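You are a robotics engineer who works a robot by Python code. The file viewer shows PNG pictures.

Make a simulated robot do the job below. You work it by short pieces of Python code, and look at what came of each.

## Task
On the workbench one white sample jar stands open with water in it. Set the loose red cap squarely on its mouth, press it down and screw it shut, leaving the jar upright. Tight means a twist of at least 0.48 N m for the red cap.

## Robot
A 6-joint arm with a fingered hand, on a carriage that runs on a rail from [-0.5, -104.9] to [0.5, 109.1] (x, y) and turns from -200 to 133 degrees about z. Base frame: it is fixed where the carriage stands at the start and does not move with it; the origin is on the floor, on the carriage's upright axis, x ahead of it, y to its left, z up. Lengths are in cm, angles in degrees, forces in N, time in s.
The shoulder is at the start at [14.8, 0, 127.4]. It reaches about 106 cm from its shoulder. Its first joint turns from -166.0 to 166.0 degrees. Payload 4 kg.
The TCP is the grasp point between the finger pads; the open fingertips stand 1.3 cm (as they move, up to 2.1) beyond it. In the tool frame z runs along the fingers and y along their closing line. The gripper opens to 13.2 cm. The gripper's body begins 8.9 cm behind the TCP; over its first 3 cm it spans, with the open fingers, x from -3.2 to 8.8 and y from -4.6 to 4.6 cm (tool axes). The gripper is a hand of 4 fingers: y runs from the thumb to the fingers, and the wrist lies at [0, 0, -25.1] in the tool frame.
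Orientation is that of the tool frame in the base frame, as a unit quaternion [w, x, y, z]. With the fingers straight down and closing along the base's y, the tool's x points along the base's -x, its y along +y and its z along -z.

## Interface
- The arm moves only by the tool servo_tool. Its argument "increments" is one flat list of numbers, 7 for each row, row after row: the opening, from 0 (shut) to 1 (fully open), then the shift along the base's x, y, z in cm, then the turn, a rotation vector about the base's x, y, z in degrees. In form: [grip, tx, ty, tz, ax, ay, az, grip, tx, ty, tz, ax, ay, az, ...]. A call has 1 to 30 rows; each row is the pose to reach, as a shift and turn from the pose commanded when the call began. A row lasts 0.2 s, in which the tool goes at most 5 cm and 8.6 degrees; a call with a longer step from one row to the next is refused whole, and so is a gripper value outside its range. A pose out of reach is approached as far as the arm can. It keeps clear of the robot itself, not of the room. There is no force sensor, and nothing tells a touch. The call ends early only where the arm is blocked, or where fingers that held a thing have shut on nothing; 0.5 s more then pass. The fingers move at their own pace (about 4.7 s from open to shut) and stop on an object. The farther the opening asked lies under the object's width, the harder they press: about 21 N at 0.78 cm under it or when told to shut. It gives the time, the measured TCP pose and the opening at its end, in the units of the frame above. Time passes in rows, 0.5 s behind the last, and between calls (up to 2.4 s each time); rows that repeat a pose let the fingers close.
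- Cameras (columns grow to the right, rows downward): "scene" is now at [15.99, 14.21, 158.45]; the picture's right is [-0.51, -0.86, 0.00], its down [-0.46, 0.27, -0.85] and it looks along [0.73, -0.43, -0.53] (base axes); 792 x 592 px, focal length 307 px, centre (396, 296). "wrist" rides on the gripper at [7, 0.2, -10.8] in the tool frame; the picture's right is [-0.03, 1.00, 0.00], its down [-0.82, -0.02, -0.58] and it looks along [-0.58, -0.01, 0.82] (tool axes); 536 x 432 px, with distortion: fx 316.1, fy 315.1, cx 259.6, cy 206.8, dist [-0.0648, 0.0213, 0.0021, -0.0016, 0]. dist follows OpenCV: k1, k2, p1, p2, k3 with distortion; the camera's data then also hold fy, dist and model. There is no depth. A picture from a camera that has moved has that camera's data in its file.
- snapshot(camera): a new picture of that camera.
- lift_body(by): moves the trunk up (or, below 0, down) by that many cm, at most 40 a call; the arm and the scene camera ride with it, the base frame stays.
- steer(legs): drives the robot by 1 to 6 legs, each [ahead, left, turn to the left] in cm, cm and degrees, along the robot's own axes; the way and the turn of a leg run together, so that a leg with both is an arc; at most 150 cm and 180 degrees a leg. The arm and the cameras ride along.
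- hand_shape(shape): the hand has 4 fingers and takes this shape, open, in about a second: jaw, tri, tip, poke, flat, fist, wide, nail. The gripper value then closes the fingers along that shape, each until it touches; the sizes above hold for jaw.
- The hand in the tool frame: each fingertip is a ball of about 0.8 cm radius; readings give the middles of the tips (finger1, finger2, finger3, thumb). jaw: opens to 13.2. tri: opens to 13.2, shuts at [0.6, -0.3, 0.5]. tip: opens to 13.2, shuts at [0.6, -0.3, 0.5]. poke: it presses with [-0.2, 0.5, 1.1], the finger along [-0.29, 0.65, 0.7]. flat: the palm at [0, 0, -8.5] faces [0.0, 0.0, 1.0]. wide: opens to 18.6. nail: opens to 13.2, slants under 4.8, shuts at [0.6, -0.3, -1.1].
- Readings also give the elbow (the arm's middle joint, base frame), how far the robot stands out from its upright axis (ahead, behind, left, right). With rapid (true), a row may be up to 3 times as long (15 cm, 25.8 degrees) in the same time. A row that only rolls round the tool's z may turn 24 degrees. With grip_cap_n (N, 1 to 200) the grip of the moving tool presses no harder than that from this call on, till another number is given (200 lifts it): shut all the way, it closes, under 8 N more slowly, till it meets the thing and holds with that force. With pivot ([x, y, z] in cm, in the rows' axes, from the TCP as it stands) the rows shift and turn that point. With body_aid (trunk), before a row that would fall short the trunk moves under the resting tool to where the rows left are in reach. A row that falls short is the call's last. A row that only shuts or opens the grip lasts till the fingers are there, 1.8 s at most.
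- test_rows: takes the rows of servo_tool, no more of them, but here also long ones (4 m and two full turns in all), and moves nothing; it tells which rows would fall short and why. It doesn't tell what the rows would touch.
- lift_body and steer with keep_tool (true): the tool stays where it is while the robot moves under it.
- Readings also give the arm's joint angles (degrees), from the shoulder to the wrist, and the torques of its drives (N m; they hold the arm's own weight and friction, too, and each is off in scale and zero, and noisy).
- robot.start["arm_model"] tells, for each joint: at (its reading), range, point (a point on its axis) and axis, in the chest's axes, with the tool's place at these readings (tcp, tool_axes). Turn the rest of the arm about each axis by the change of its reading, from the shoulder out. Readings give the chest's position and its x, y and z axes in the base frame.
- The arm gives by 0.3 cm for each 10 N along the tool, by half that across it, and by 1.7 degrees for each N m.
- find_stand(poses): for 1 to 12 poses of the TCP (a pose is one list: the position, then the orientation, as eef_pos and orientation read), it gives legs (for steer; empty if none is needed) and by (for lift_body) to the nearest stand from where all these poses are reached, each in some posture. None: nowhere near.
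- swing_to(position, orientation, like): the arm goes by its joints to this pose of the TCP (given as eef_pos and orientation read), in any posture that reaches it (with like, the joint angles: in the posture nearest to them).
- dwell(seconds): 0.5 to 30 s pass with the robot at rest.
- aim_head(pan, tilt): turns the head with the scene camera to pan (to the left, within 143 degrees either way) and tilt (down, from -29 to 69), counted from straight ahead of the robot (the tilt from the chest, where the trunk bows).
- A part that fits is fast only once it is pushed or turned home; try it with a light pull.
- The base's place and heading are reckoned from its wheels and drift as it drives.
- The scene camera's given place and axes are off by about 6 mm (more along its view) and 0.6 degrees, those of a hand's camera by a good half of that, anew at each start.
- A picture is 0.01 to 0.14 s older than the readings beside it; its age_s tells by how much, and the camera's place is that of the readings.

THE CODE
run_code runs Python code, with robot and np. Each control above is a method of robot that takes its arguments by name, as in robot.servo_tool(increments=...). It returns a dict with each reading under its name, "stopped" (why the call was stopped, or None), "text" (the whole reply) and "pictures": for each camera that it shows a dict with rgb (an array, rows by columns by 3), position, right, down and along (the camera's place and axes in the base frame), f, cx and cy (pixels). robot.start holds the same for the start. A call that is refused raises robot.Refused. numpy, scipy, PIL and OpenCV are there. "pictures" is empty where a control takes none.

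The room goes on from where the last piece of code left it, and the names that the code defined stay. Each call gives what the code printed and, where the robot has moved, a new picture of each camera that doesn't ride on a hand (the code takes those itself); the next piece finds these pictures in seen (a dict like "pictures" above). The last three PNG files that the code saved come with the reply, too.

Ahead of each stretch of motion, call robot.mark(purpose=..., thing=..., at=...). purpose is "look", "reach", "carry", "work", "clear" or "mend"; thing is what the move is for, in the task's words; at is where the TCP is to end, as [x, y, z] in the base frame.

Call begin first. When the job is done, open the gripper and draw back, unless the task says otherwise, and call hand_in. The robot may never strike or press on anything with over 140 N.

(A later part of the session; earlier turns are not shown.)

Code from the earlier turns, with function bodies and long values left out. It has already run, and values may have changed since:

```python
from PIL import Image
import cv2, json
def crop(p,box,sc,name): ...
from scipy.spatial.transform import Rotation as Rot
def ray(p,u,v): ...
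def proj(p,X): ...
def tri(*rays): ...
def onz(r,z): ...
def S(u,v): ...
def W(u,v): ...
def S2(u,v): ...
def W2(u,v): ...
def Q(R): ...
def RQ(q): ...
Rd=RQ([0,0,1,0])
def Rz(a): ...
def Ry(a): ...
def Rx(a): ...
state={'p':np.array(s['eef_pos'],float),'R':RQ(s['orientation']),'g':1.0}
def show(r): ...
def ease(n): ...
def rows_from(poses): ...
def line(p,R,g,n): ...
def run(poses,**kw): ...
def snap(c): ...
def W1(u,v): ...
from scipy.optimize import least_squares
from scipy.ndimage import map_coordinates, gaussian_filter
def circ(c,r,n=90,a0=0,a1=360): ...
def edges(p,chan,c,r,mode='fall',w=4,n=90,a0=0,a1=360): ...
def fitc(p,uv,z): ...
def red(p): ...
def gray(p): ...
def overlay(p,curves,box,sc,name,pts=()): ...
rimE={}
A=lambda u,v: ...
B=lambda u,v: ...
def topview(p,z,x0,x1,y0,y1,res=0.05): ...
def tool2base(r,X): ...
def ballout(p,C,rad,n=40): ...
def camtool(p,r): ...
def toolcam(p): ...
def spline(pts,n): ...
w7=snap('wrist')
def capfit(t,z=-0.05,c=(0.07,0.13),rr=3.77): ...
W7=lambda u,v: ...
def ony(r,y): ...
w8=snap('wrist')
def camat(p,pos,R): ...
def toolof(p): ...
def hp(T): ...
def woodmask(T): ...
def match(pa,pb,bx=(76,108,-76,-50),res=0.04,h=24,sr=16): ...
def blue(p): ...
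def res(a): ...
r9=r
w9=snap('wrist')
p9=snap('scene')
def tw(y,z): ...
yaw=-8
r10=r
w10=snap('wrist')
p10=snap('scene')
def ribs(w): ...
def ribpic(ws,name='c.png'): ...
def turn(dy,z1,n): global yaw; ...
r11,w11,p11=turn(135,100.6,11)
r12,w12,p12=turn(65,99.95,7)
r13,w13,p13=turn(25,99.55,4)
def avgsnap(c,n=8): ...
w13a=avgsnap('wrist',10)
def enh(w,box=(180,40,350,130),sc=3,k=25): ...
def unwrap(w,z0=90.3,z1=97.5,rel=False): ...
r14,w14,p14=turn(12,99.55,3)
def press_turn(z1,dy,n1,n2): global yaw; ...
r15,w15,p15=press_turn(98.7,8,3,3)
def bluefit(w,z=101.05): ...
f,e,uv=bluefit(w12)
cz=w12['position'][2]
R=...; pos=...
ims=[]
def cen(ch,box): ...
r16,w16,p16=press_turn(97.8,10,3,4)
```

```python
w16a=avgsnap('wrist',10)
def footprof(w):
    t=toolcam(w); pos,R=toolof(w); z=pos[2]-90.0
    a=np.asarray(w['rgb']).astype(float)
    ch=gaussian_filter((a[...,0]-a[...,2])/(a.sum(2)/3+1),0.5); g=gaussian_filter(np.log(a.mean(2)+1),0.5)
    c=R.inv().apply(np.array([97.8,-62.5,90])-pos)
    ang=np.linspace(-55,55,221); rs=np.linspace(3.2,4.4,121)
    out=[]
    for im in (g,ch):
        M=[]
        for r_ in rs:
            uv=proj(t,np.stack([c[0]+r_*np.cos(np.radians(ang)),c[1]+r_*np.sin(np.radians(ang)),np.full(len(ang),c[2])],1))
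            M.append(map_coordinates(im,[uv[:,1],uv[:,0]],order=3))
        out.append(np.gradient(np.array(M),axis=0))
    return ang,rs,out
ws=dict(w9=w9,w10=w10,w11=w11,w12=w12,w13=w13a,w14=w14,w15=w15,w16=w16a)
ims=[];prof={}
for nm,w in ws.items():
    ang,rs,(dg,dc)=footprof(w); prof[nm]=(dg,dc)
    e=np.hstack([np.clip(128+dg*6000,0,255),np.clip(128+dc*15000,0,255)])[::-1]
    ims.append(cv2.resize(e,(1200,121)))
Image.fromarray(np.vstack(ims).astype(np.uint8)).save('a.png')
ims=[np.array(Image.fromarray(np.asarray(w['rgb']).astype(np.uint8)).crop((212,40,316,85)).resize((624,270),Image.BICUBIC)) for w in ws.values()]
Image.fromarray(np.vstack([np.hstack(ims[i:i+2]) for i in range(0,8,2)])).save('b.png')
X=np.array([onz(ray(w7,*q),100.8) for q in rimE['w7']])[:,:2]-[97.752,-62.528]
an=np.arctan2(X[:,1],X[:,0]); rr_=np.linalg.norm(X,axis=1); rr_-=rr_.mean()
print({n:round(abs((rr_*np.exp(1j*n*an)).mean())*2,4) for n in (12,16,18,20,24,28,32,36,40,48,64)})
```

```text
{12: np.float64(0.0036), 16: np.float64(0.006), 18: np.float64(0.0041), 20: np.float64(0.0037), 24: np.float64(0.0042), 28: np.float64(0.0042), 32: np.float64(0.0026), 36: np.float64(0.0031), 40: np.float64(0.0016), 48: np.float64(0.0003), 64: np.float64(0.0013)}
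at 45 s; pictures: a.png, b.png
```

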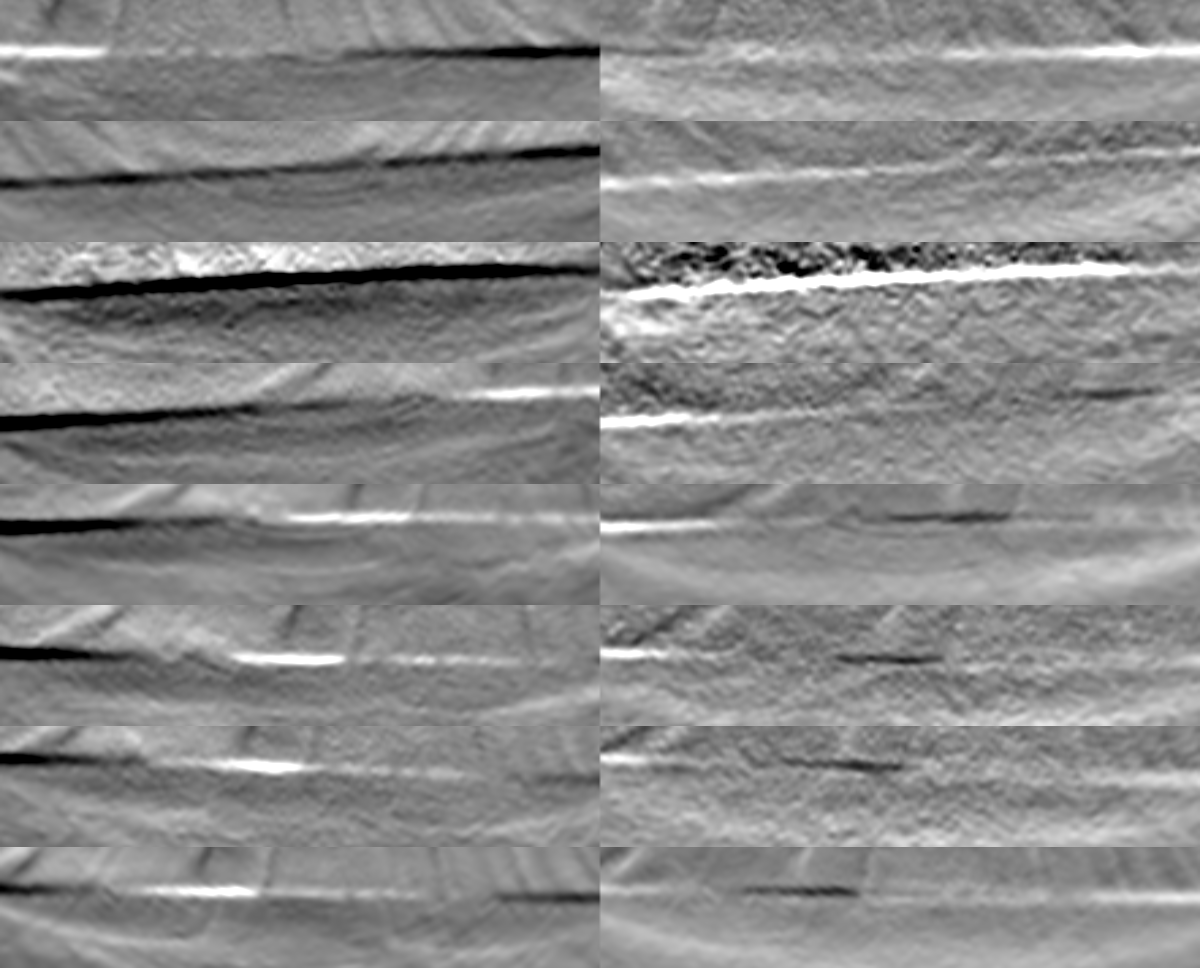

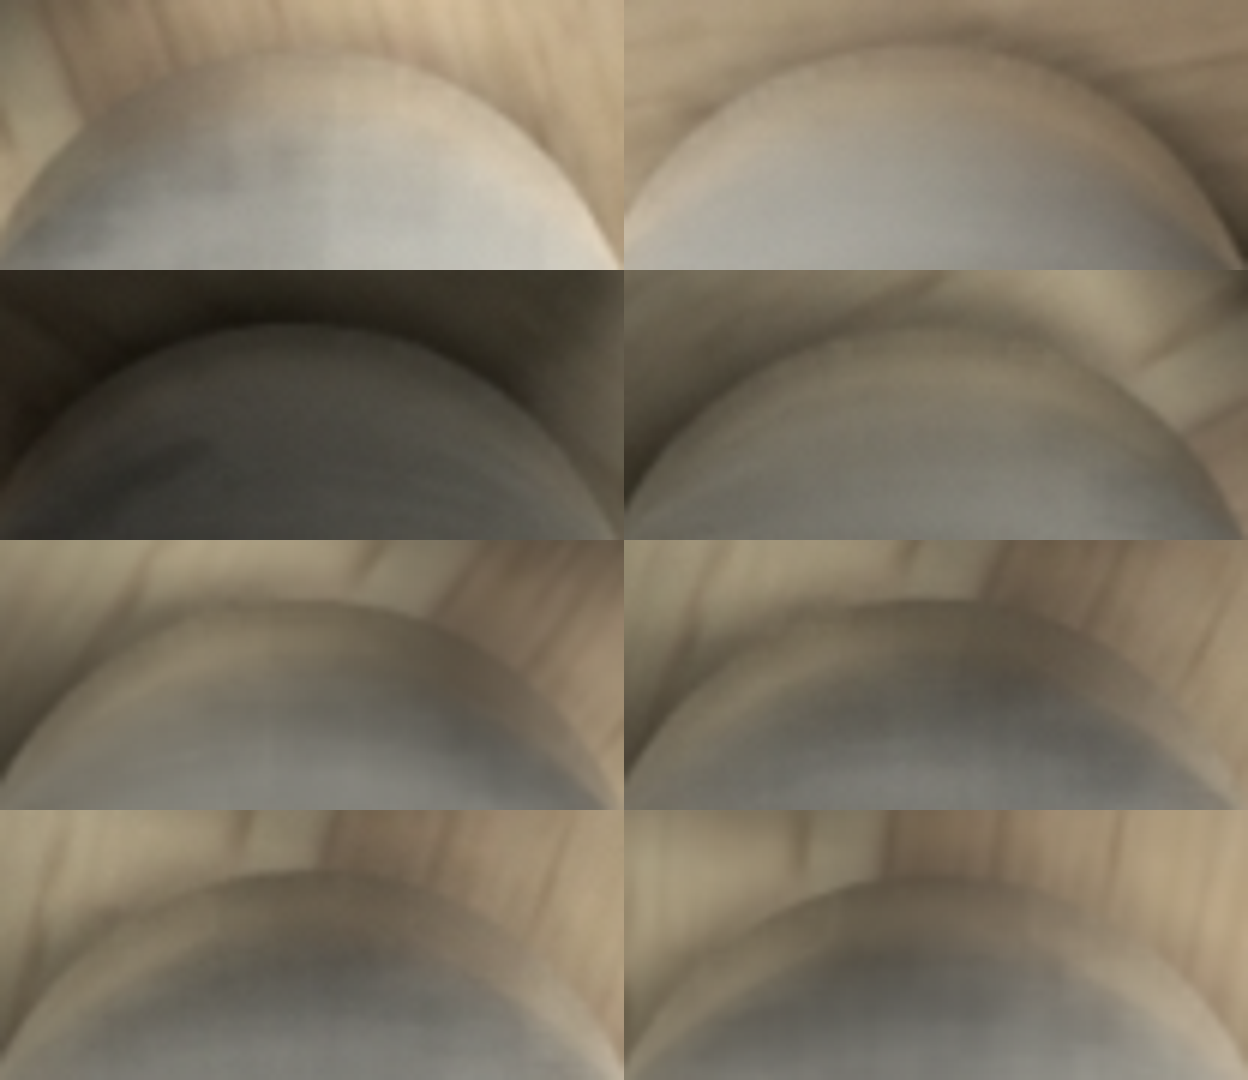

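```python
def reg(wa,wb,verbose=False):
    X,U=match(wa,wb,bx=(84,108,-74,-52),h=20,sr=14)
    pos,R=toolof(wb)
    def res(a):
        q=camat(wb,pos+a[:3],Rot.from_rotvec(a[3:],degrees=True)*R)
        return np.r_[(proj(q,X)-U).ravel()/0.3,a[:3]/.15,a[3:]/.15]
    f=least_squares(res,np.zeros(6),loss='soft_l1')
    return camat(wb,pos+f.x[:3],Rot.from_rotvec(f.x[3:],degrees=True)*R),len(X),f.x
q9,n,d=reg(w8,w9); qs={'w8':w8,'w9':q9}
for nm,w,ref in (('w16',w16a,'w9'),('w15',w15,'w16'),('w14',w14,'w15'),('w13',w13a,'w14'),('w12',w12,'w13')):
    qs[nm],n,d=reg(qs[ref],w); print(nm,n,d)
ims=[]
for nm in ('w8','w9','w12','w13','w14','w15','w16'):
    q=qs[nm]; a=np.asarray(q['rgb']).astype(float); g=gaussian_filter(np.log(a.mean(2)+1),0.5)
    rs=np.linspace(3.4,4.3,91); M=[]
    for r_ in rs:
        uv=proj(q,circ([97.8,-62.5,90],r_,440,180,400)); M.append(map_coordinates(g,[uv[:,1],uv[:,0]],order=3))
    e=np.clip(128+np.gradient(np.array(M),axis=0)*6000,0,255)[::-1]; e=cv2.resize(e,(1100,135)); e[67,::8]=255; e[67,4::8]=0; e[0]=0
    ims.append(e)
    pos,R=toolof(q); print(nm,'cap centre',pos+R.apply(ribs(q)[0]))
Image.fromarray(np.vstack(ims).astype(np.uint8)).save('a.png')
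```

```text
w16 43 [-0.132  0.069  0.004  0.023  0.047  0.052]
w15 82 [-0.252  0.053 -0.05   0.1    0.093 -0.001]
w14 77 [-0.192 -0.038 -0.03  -0.033  0.13   0.035]
w13 51 [-0.237  0.096 -0.11  -0.004  0.163  0.189]
w12 20 [-0.217  0.152 -0.095  0.028  0.049 -0.009]
w8 cap centre [ 97.779 -62.706 102.613]
w9 cap centre [ 97.676 -62.445 101.317]
w12 cap centre [ 97.619 -62.552 101.015]
w13 cap centre [ 97.643 -62.547 100.99 ]
w14 cap centre [ 97.672 -62.499 101.014]
w15 cap centre [ 97.726 -62.472 100.995]
w16 cap centre [ 97.768 -62.423 100.978]
at 45 s; pictures: a.png
```

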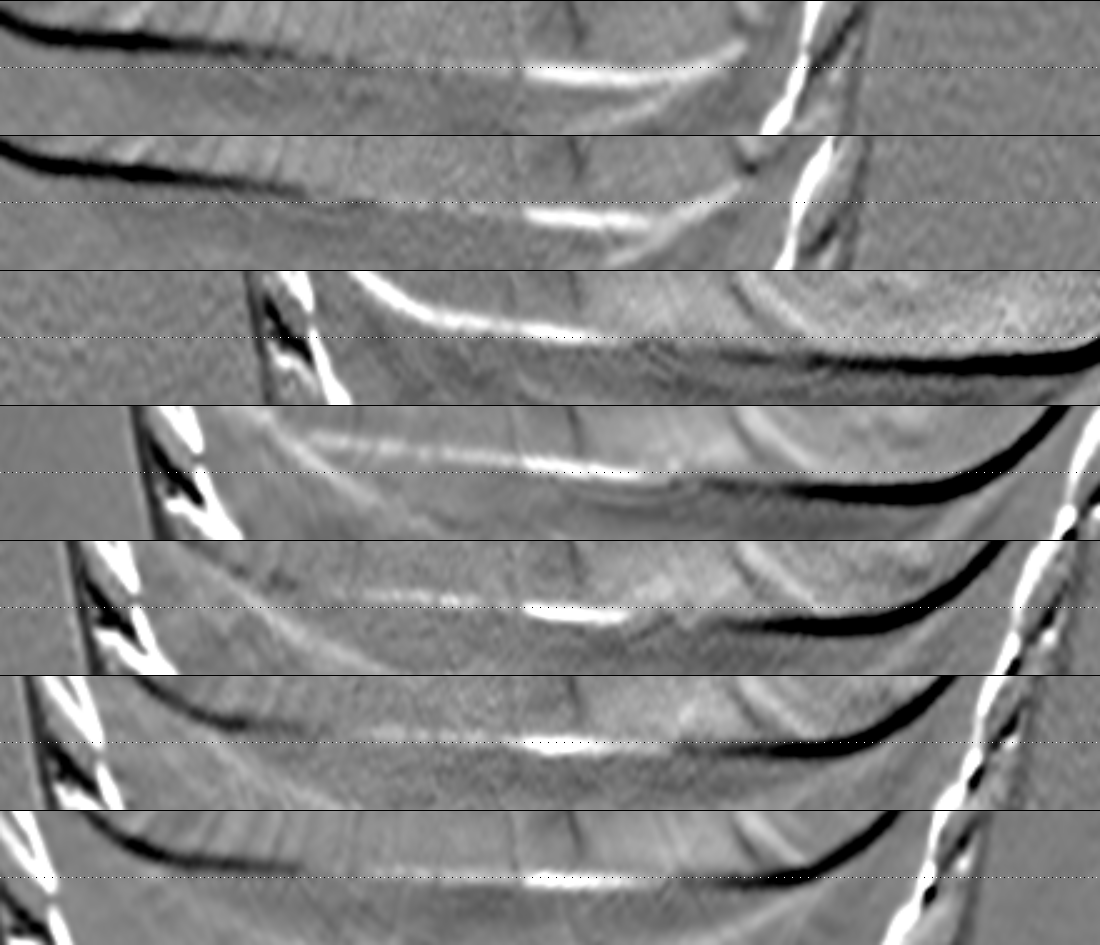

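```python
robot.mark(purpose='work',thing='red cap',at=[97.92,-62.44,101.7])
P=[tw(yaw,z) for z in (98.5,99.4,100.3,100.9,101.3,101.6,101.8)]
r17=run(P); print(r17['fingertips'])
w17=snap('wrist'); p17=snap('scene')
print(toolof(w17)[0]); print(ribs(w17)[0])
ims=[np.array(Image.fromarray(np.asarray(p['rgb']).astype(np.uint8)).crop((292,250,372,330)).resize((560,560),Image.BICUBIC)) for p in (p13,p17)]
Image.fromarray(np.hstack(ims)).save('b.png')
crop(w17,(0,0,536,432),2,'w.png')
```

```text
t 47.0 pos [97.96, -62.51, 101.61] yaw/ry/rx [96.81  0.08 -0.09] w 6.02 stop None
   q [2.5, 44.5, 0.0, 64.0, -0.1, 71.6, 171.2] tau [-1.56, -32.03, -0.63, -10.75, -0.13, 0.11, -0.19]
[[1.76, 3.78, 0.36], [-1.8, 3.81, 0.36], [-1.77, -3.85, 0.46], [1.95, -3.83, 0.41]]
[ 97.904 -62.571 101.602]
[-0.008  0.089 -0.078]
at 47 s; pictures: scene, b.png, w.png
```

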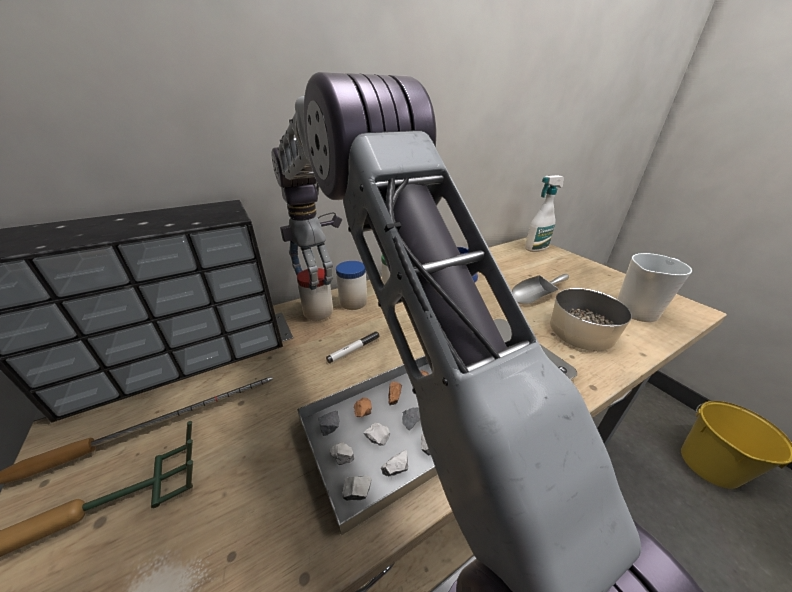

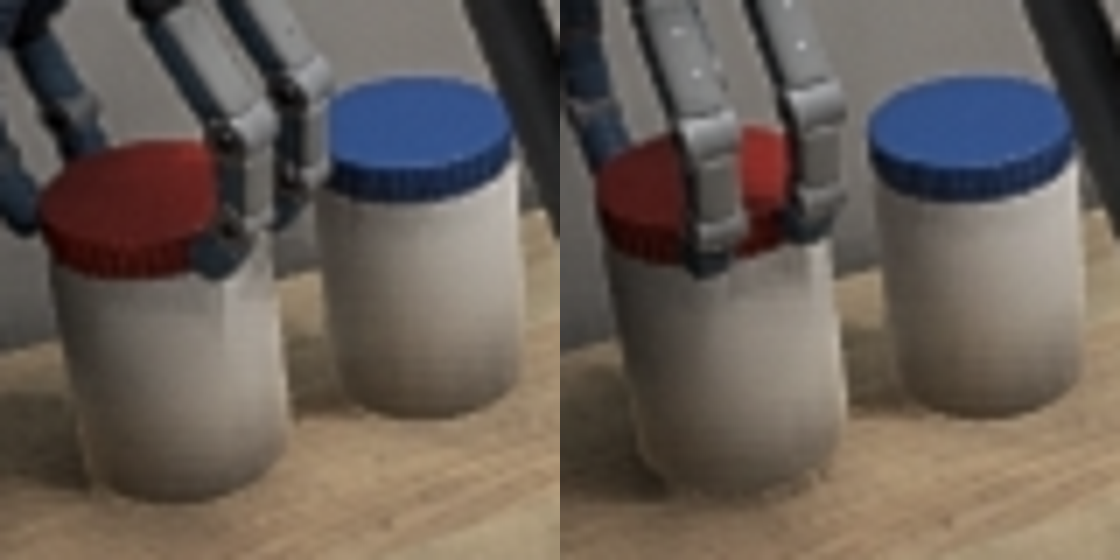

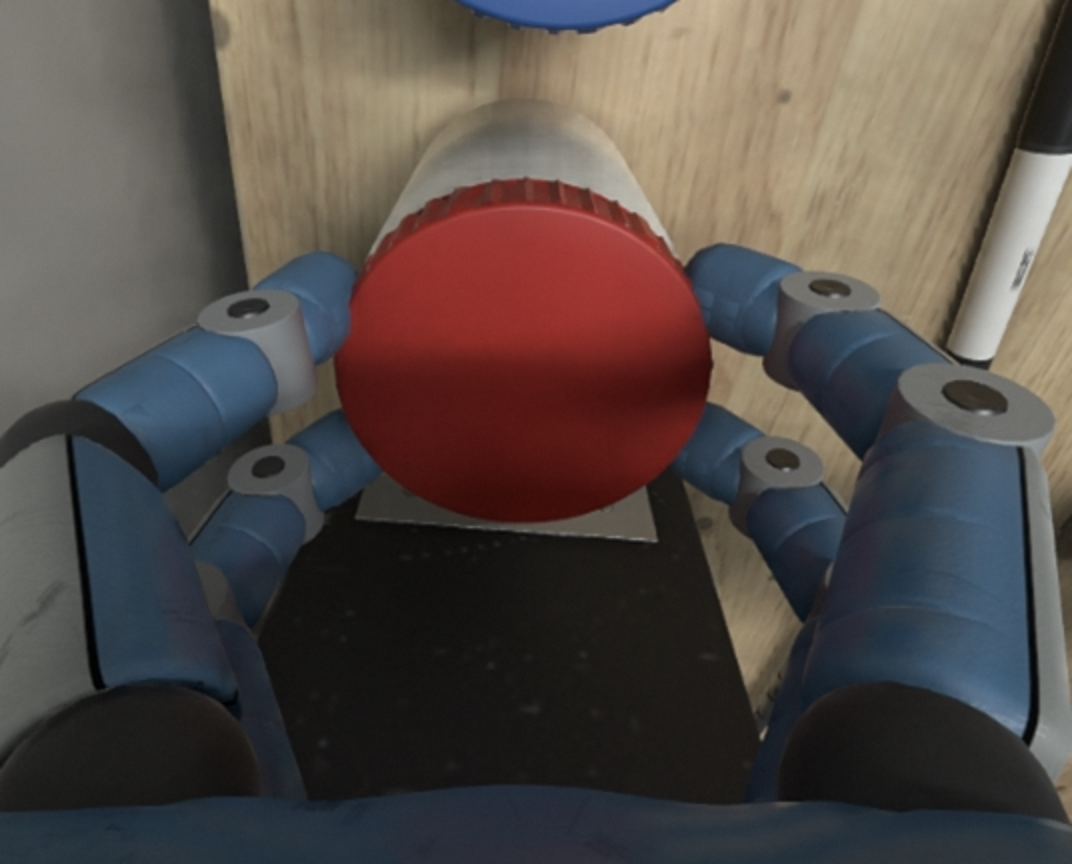

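```python
robot.mark(purpose='carry',thing='white sample jar',at=[97.92,-62.44,101.0])
r=run([tw(yaw,z) for z in (101.5,101.2,101.0)])
robot.mark(purpose='clear',thing='red cap',at=[80,-62.4,112])
Rn=state['R']
r=run([(0.63,state['p'],Rn)]); print(r['fingertips'])
if r['width']>7.4:
    n=13
    pp=spline([state['p'],state['p']+[0,0,2.5],[96.5,-62.44,106.5],[90,-62.44,110],[80,-62.4,112]],n)
    r=run([(0.63,p,Rn) for p in pp])
pe=avgsnap('scene',4); we=snap('wrist')
crop(pe,(270,220,420,340),7,'b.png'); crop(we,(0,0,536,432),2,'w.png')
```

```text
t 48.1 pos [97.88, -62.52, 100.96] yaw/ry/rx [96.81  0.08 -0.09] w 6.02 stop None
   q [2.5, 44.7, 0.0, 64.5, -0.2, 70.9, 171.3] tau [-0.73, -28.04, -1.4, -8.58, -0.16, 0.1, -0.13]
t 49.6 pos [97.86, -62.4, 101.02] yaw/ry/rx [96.81  0.08 -0.09] w 8.28 stop None
   q [2.5, 44.7, 0.0, 64.6, -0.1, 70.8, 171.2] tau [-1.04, -29.64, -0.96, -8.91, -0.11, 0.07, -0.11]
[[1.8, 4.86, 0.59], [-1.75, 4.9, 0.49], [-1.82, -5.03, 0.52], [1.92, -5.05, 0.53]]
t 52.5 pos [79.8, -62.38, 111.96] yaw/ry/rx [96.81 -0.01 -0.16] w 8.29 stop None
   q [3.0, 15.3, 0.0, 96.5, -0.1, 68.3, 170.8] tau [-0.65, -18.92, -1.37, -9.47, -0.04, 0.21, -0.2]
at 53 s; pictures: scene, b.png, w.png
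```

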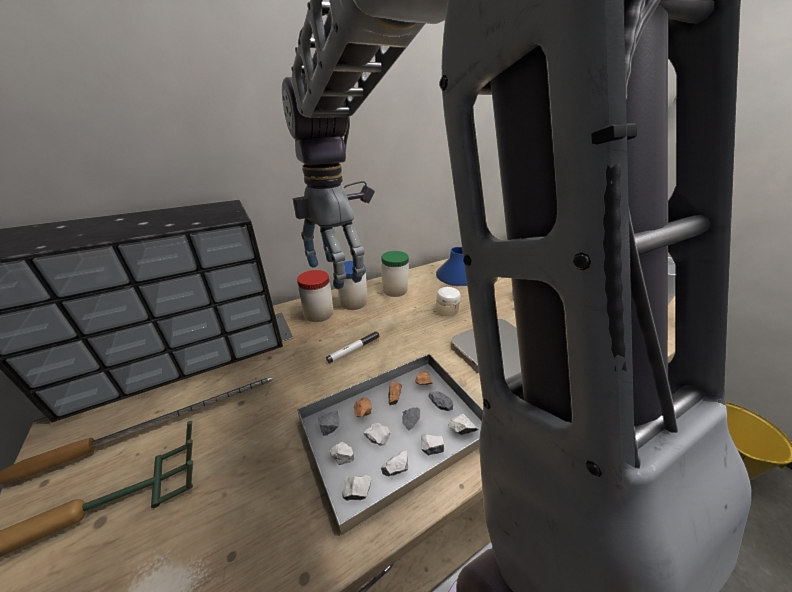

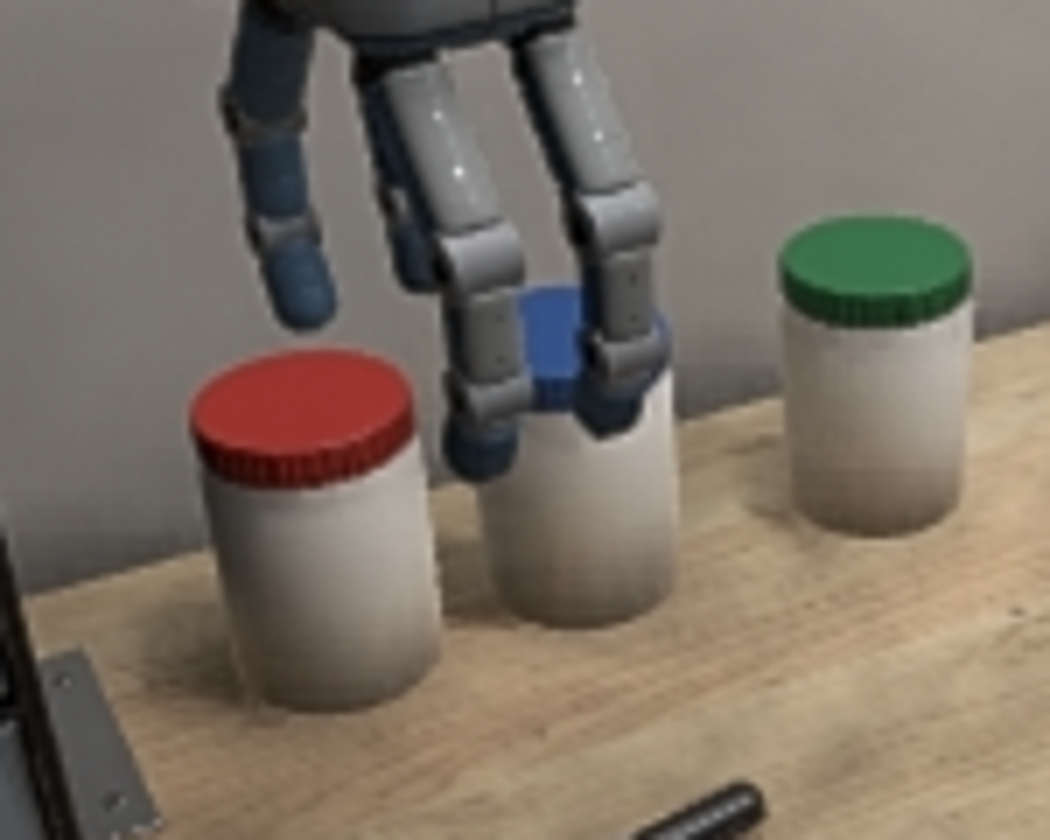

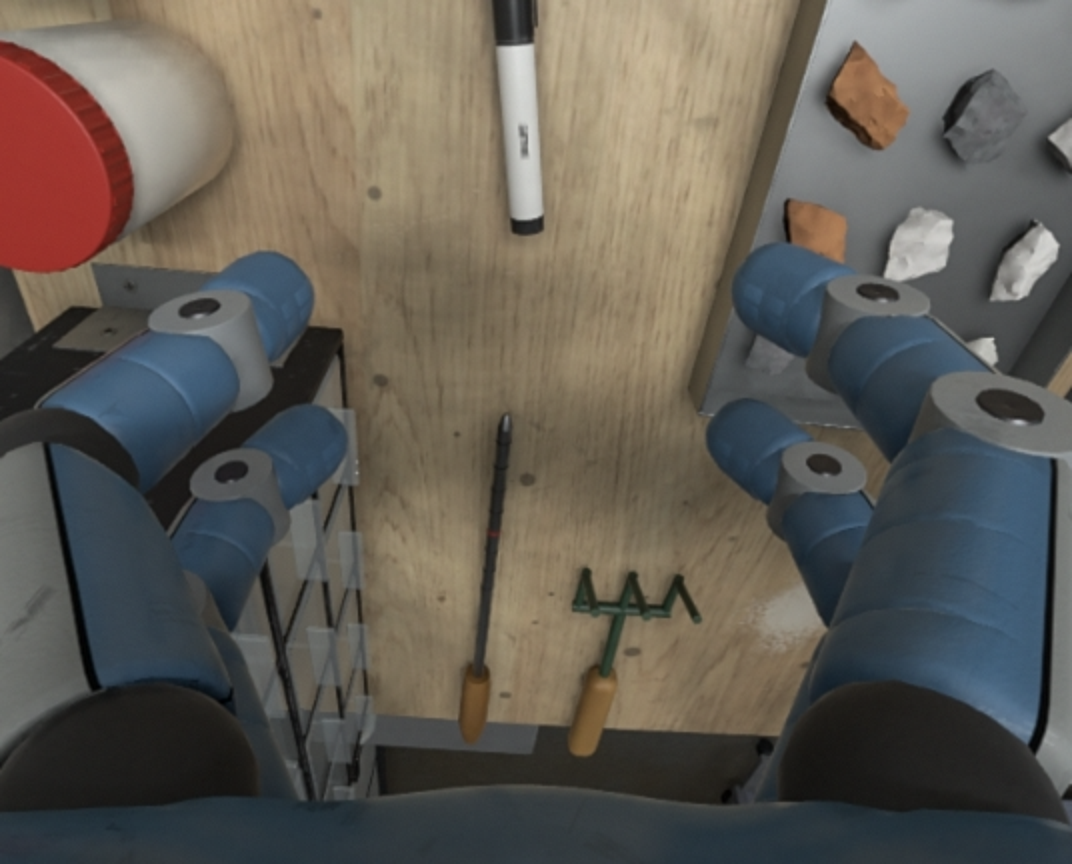

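Request:
hand_in()

```text
Handed in.
```

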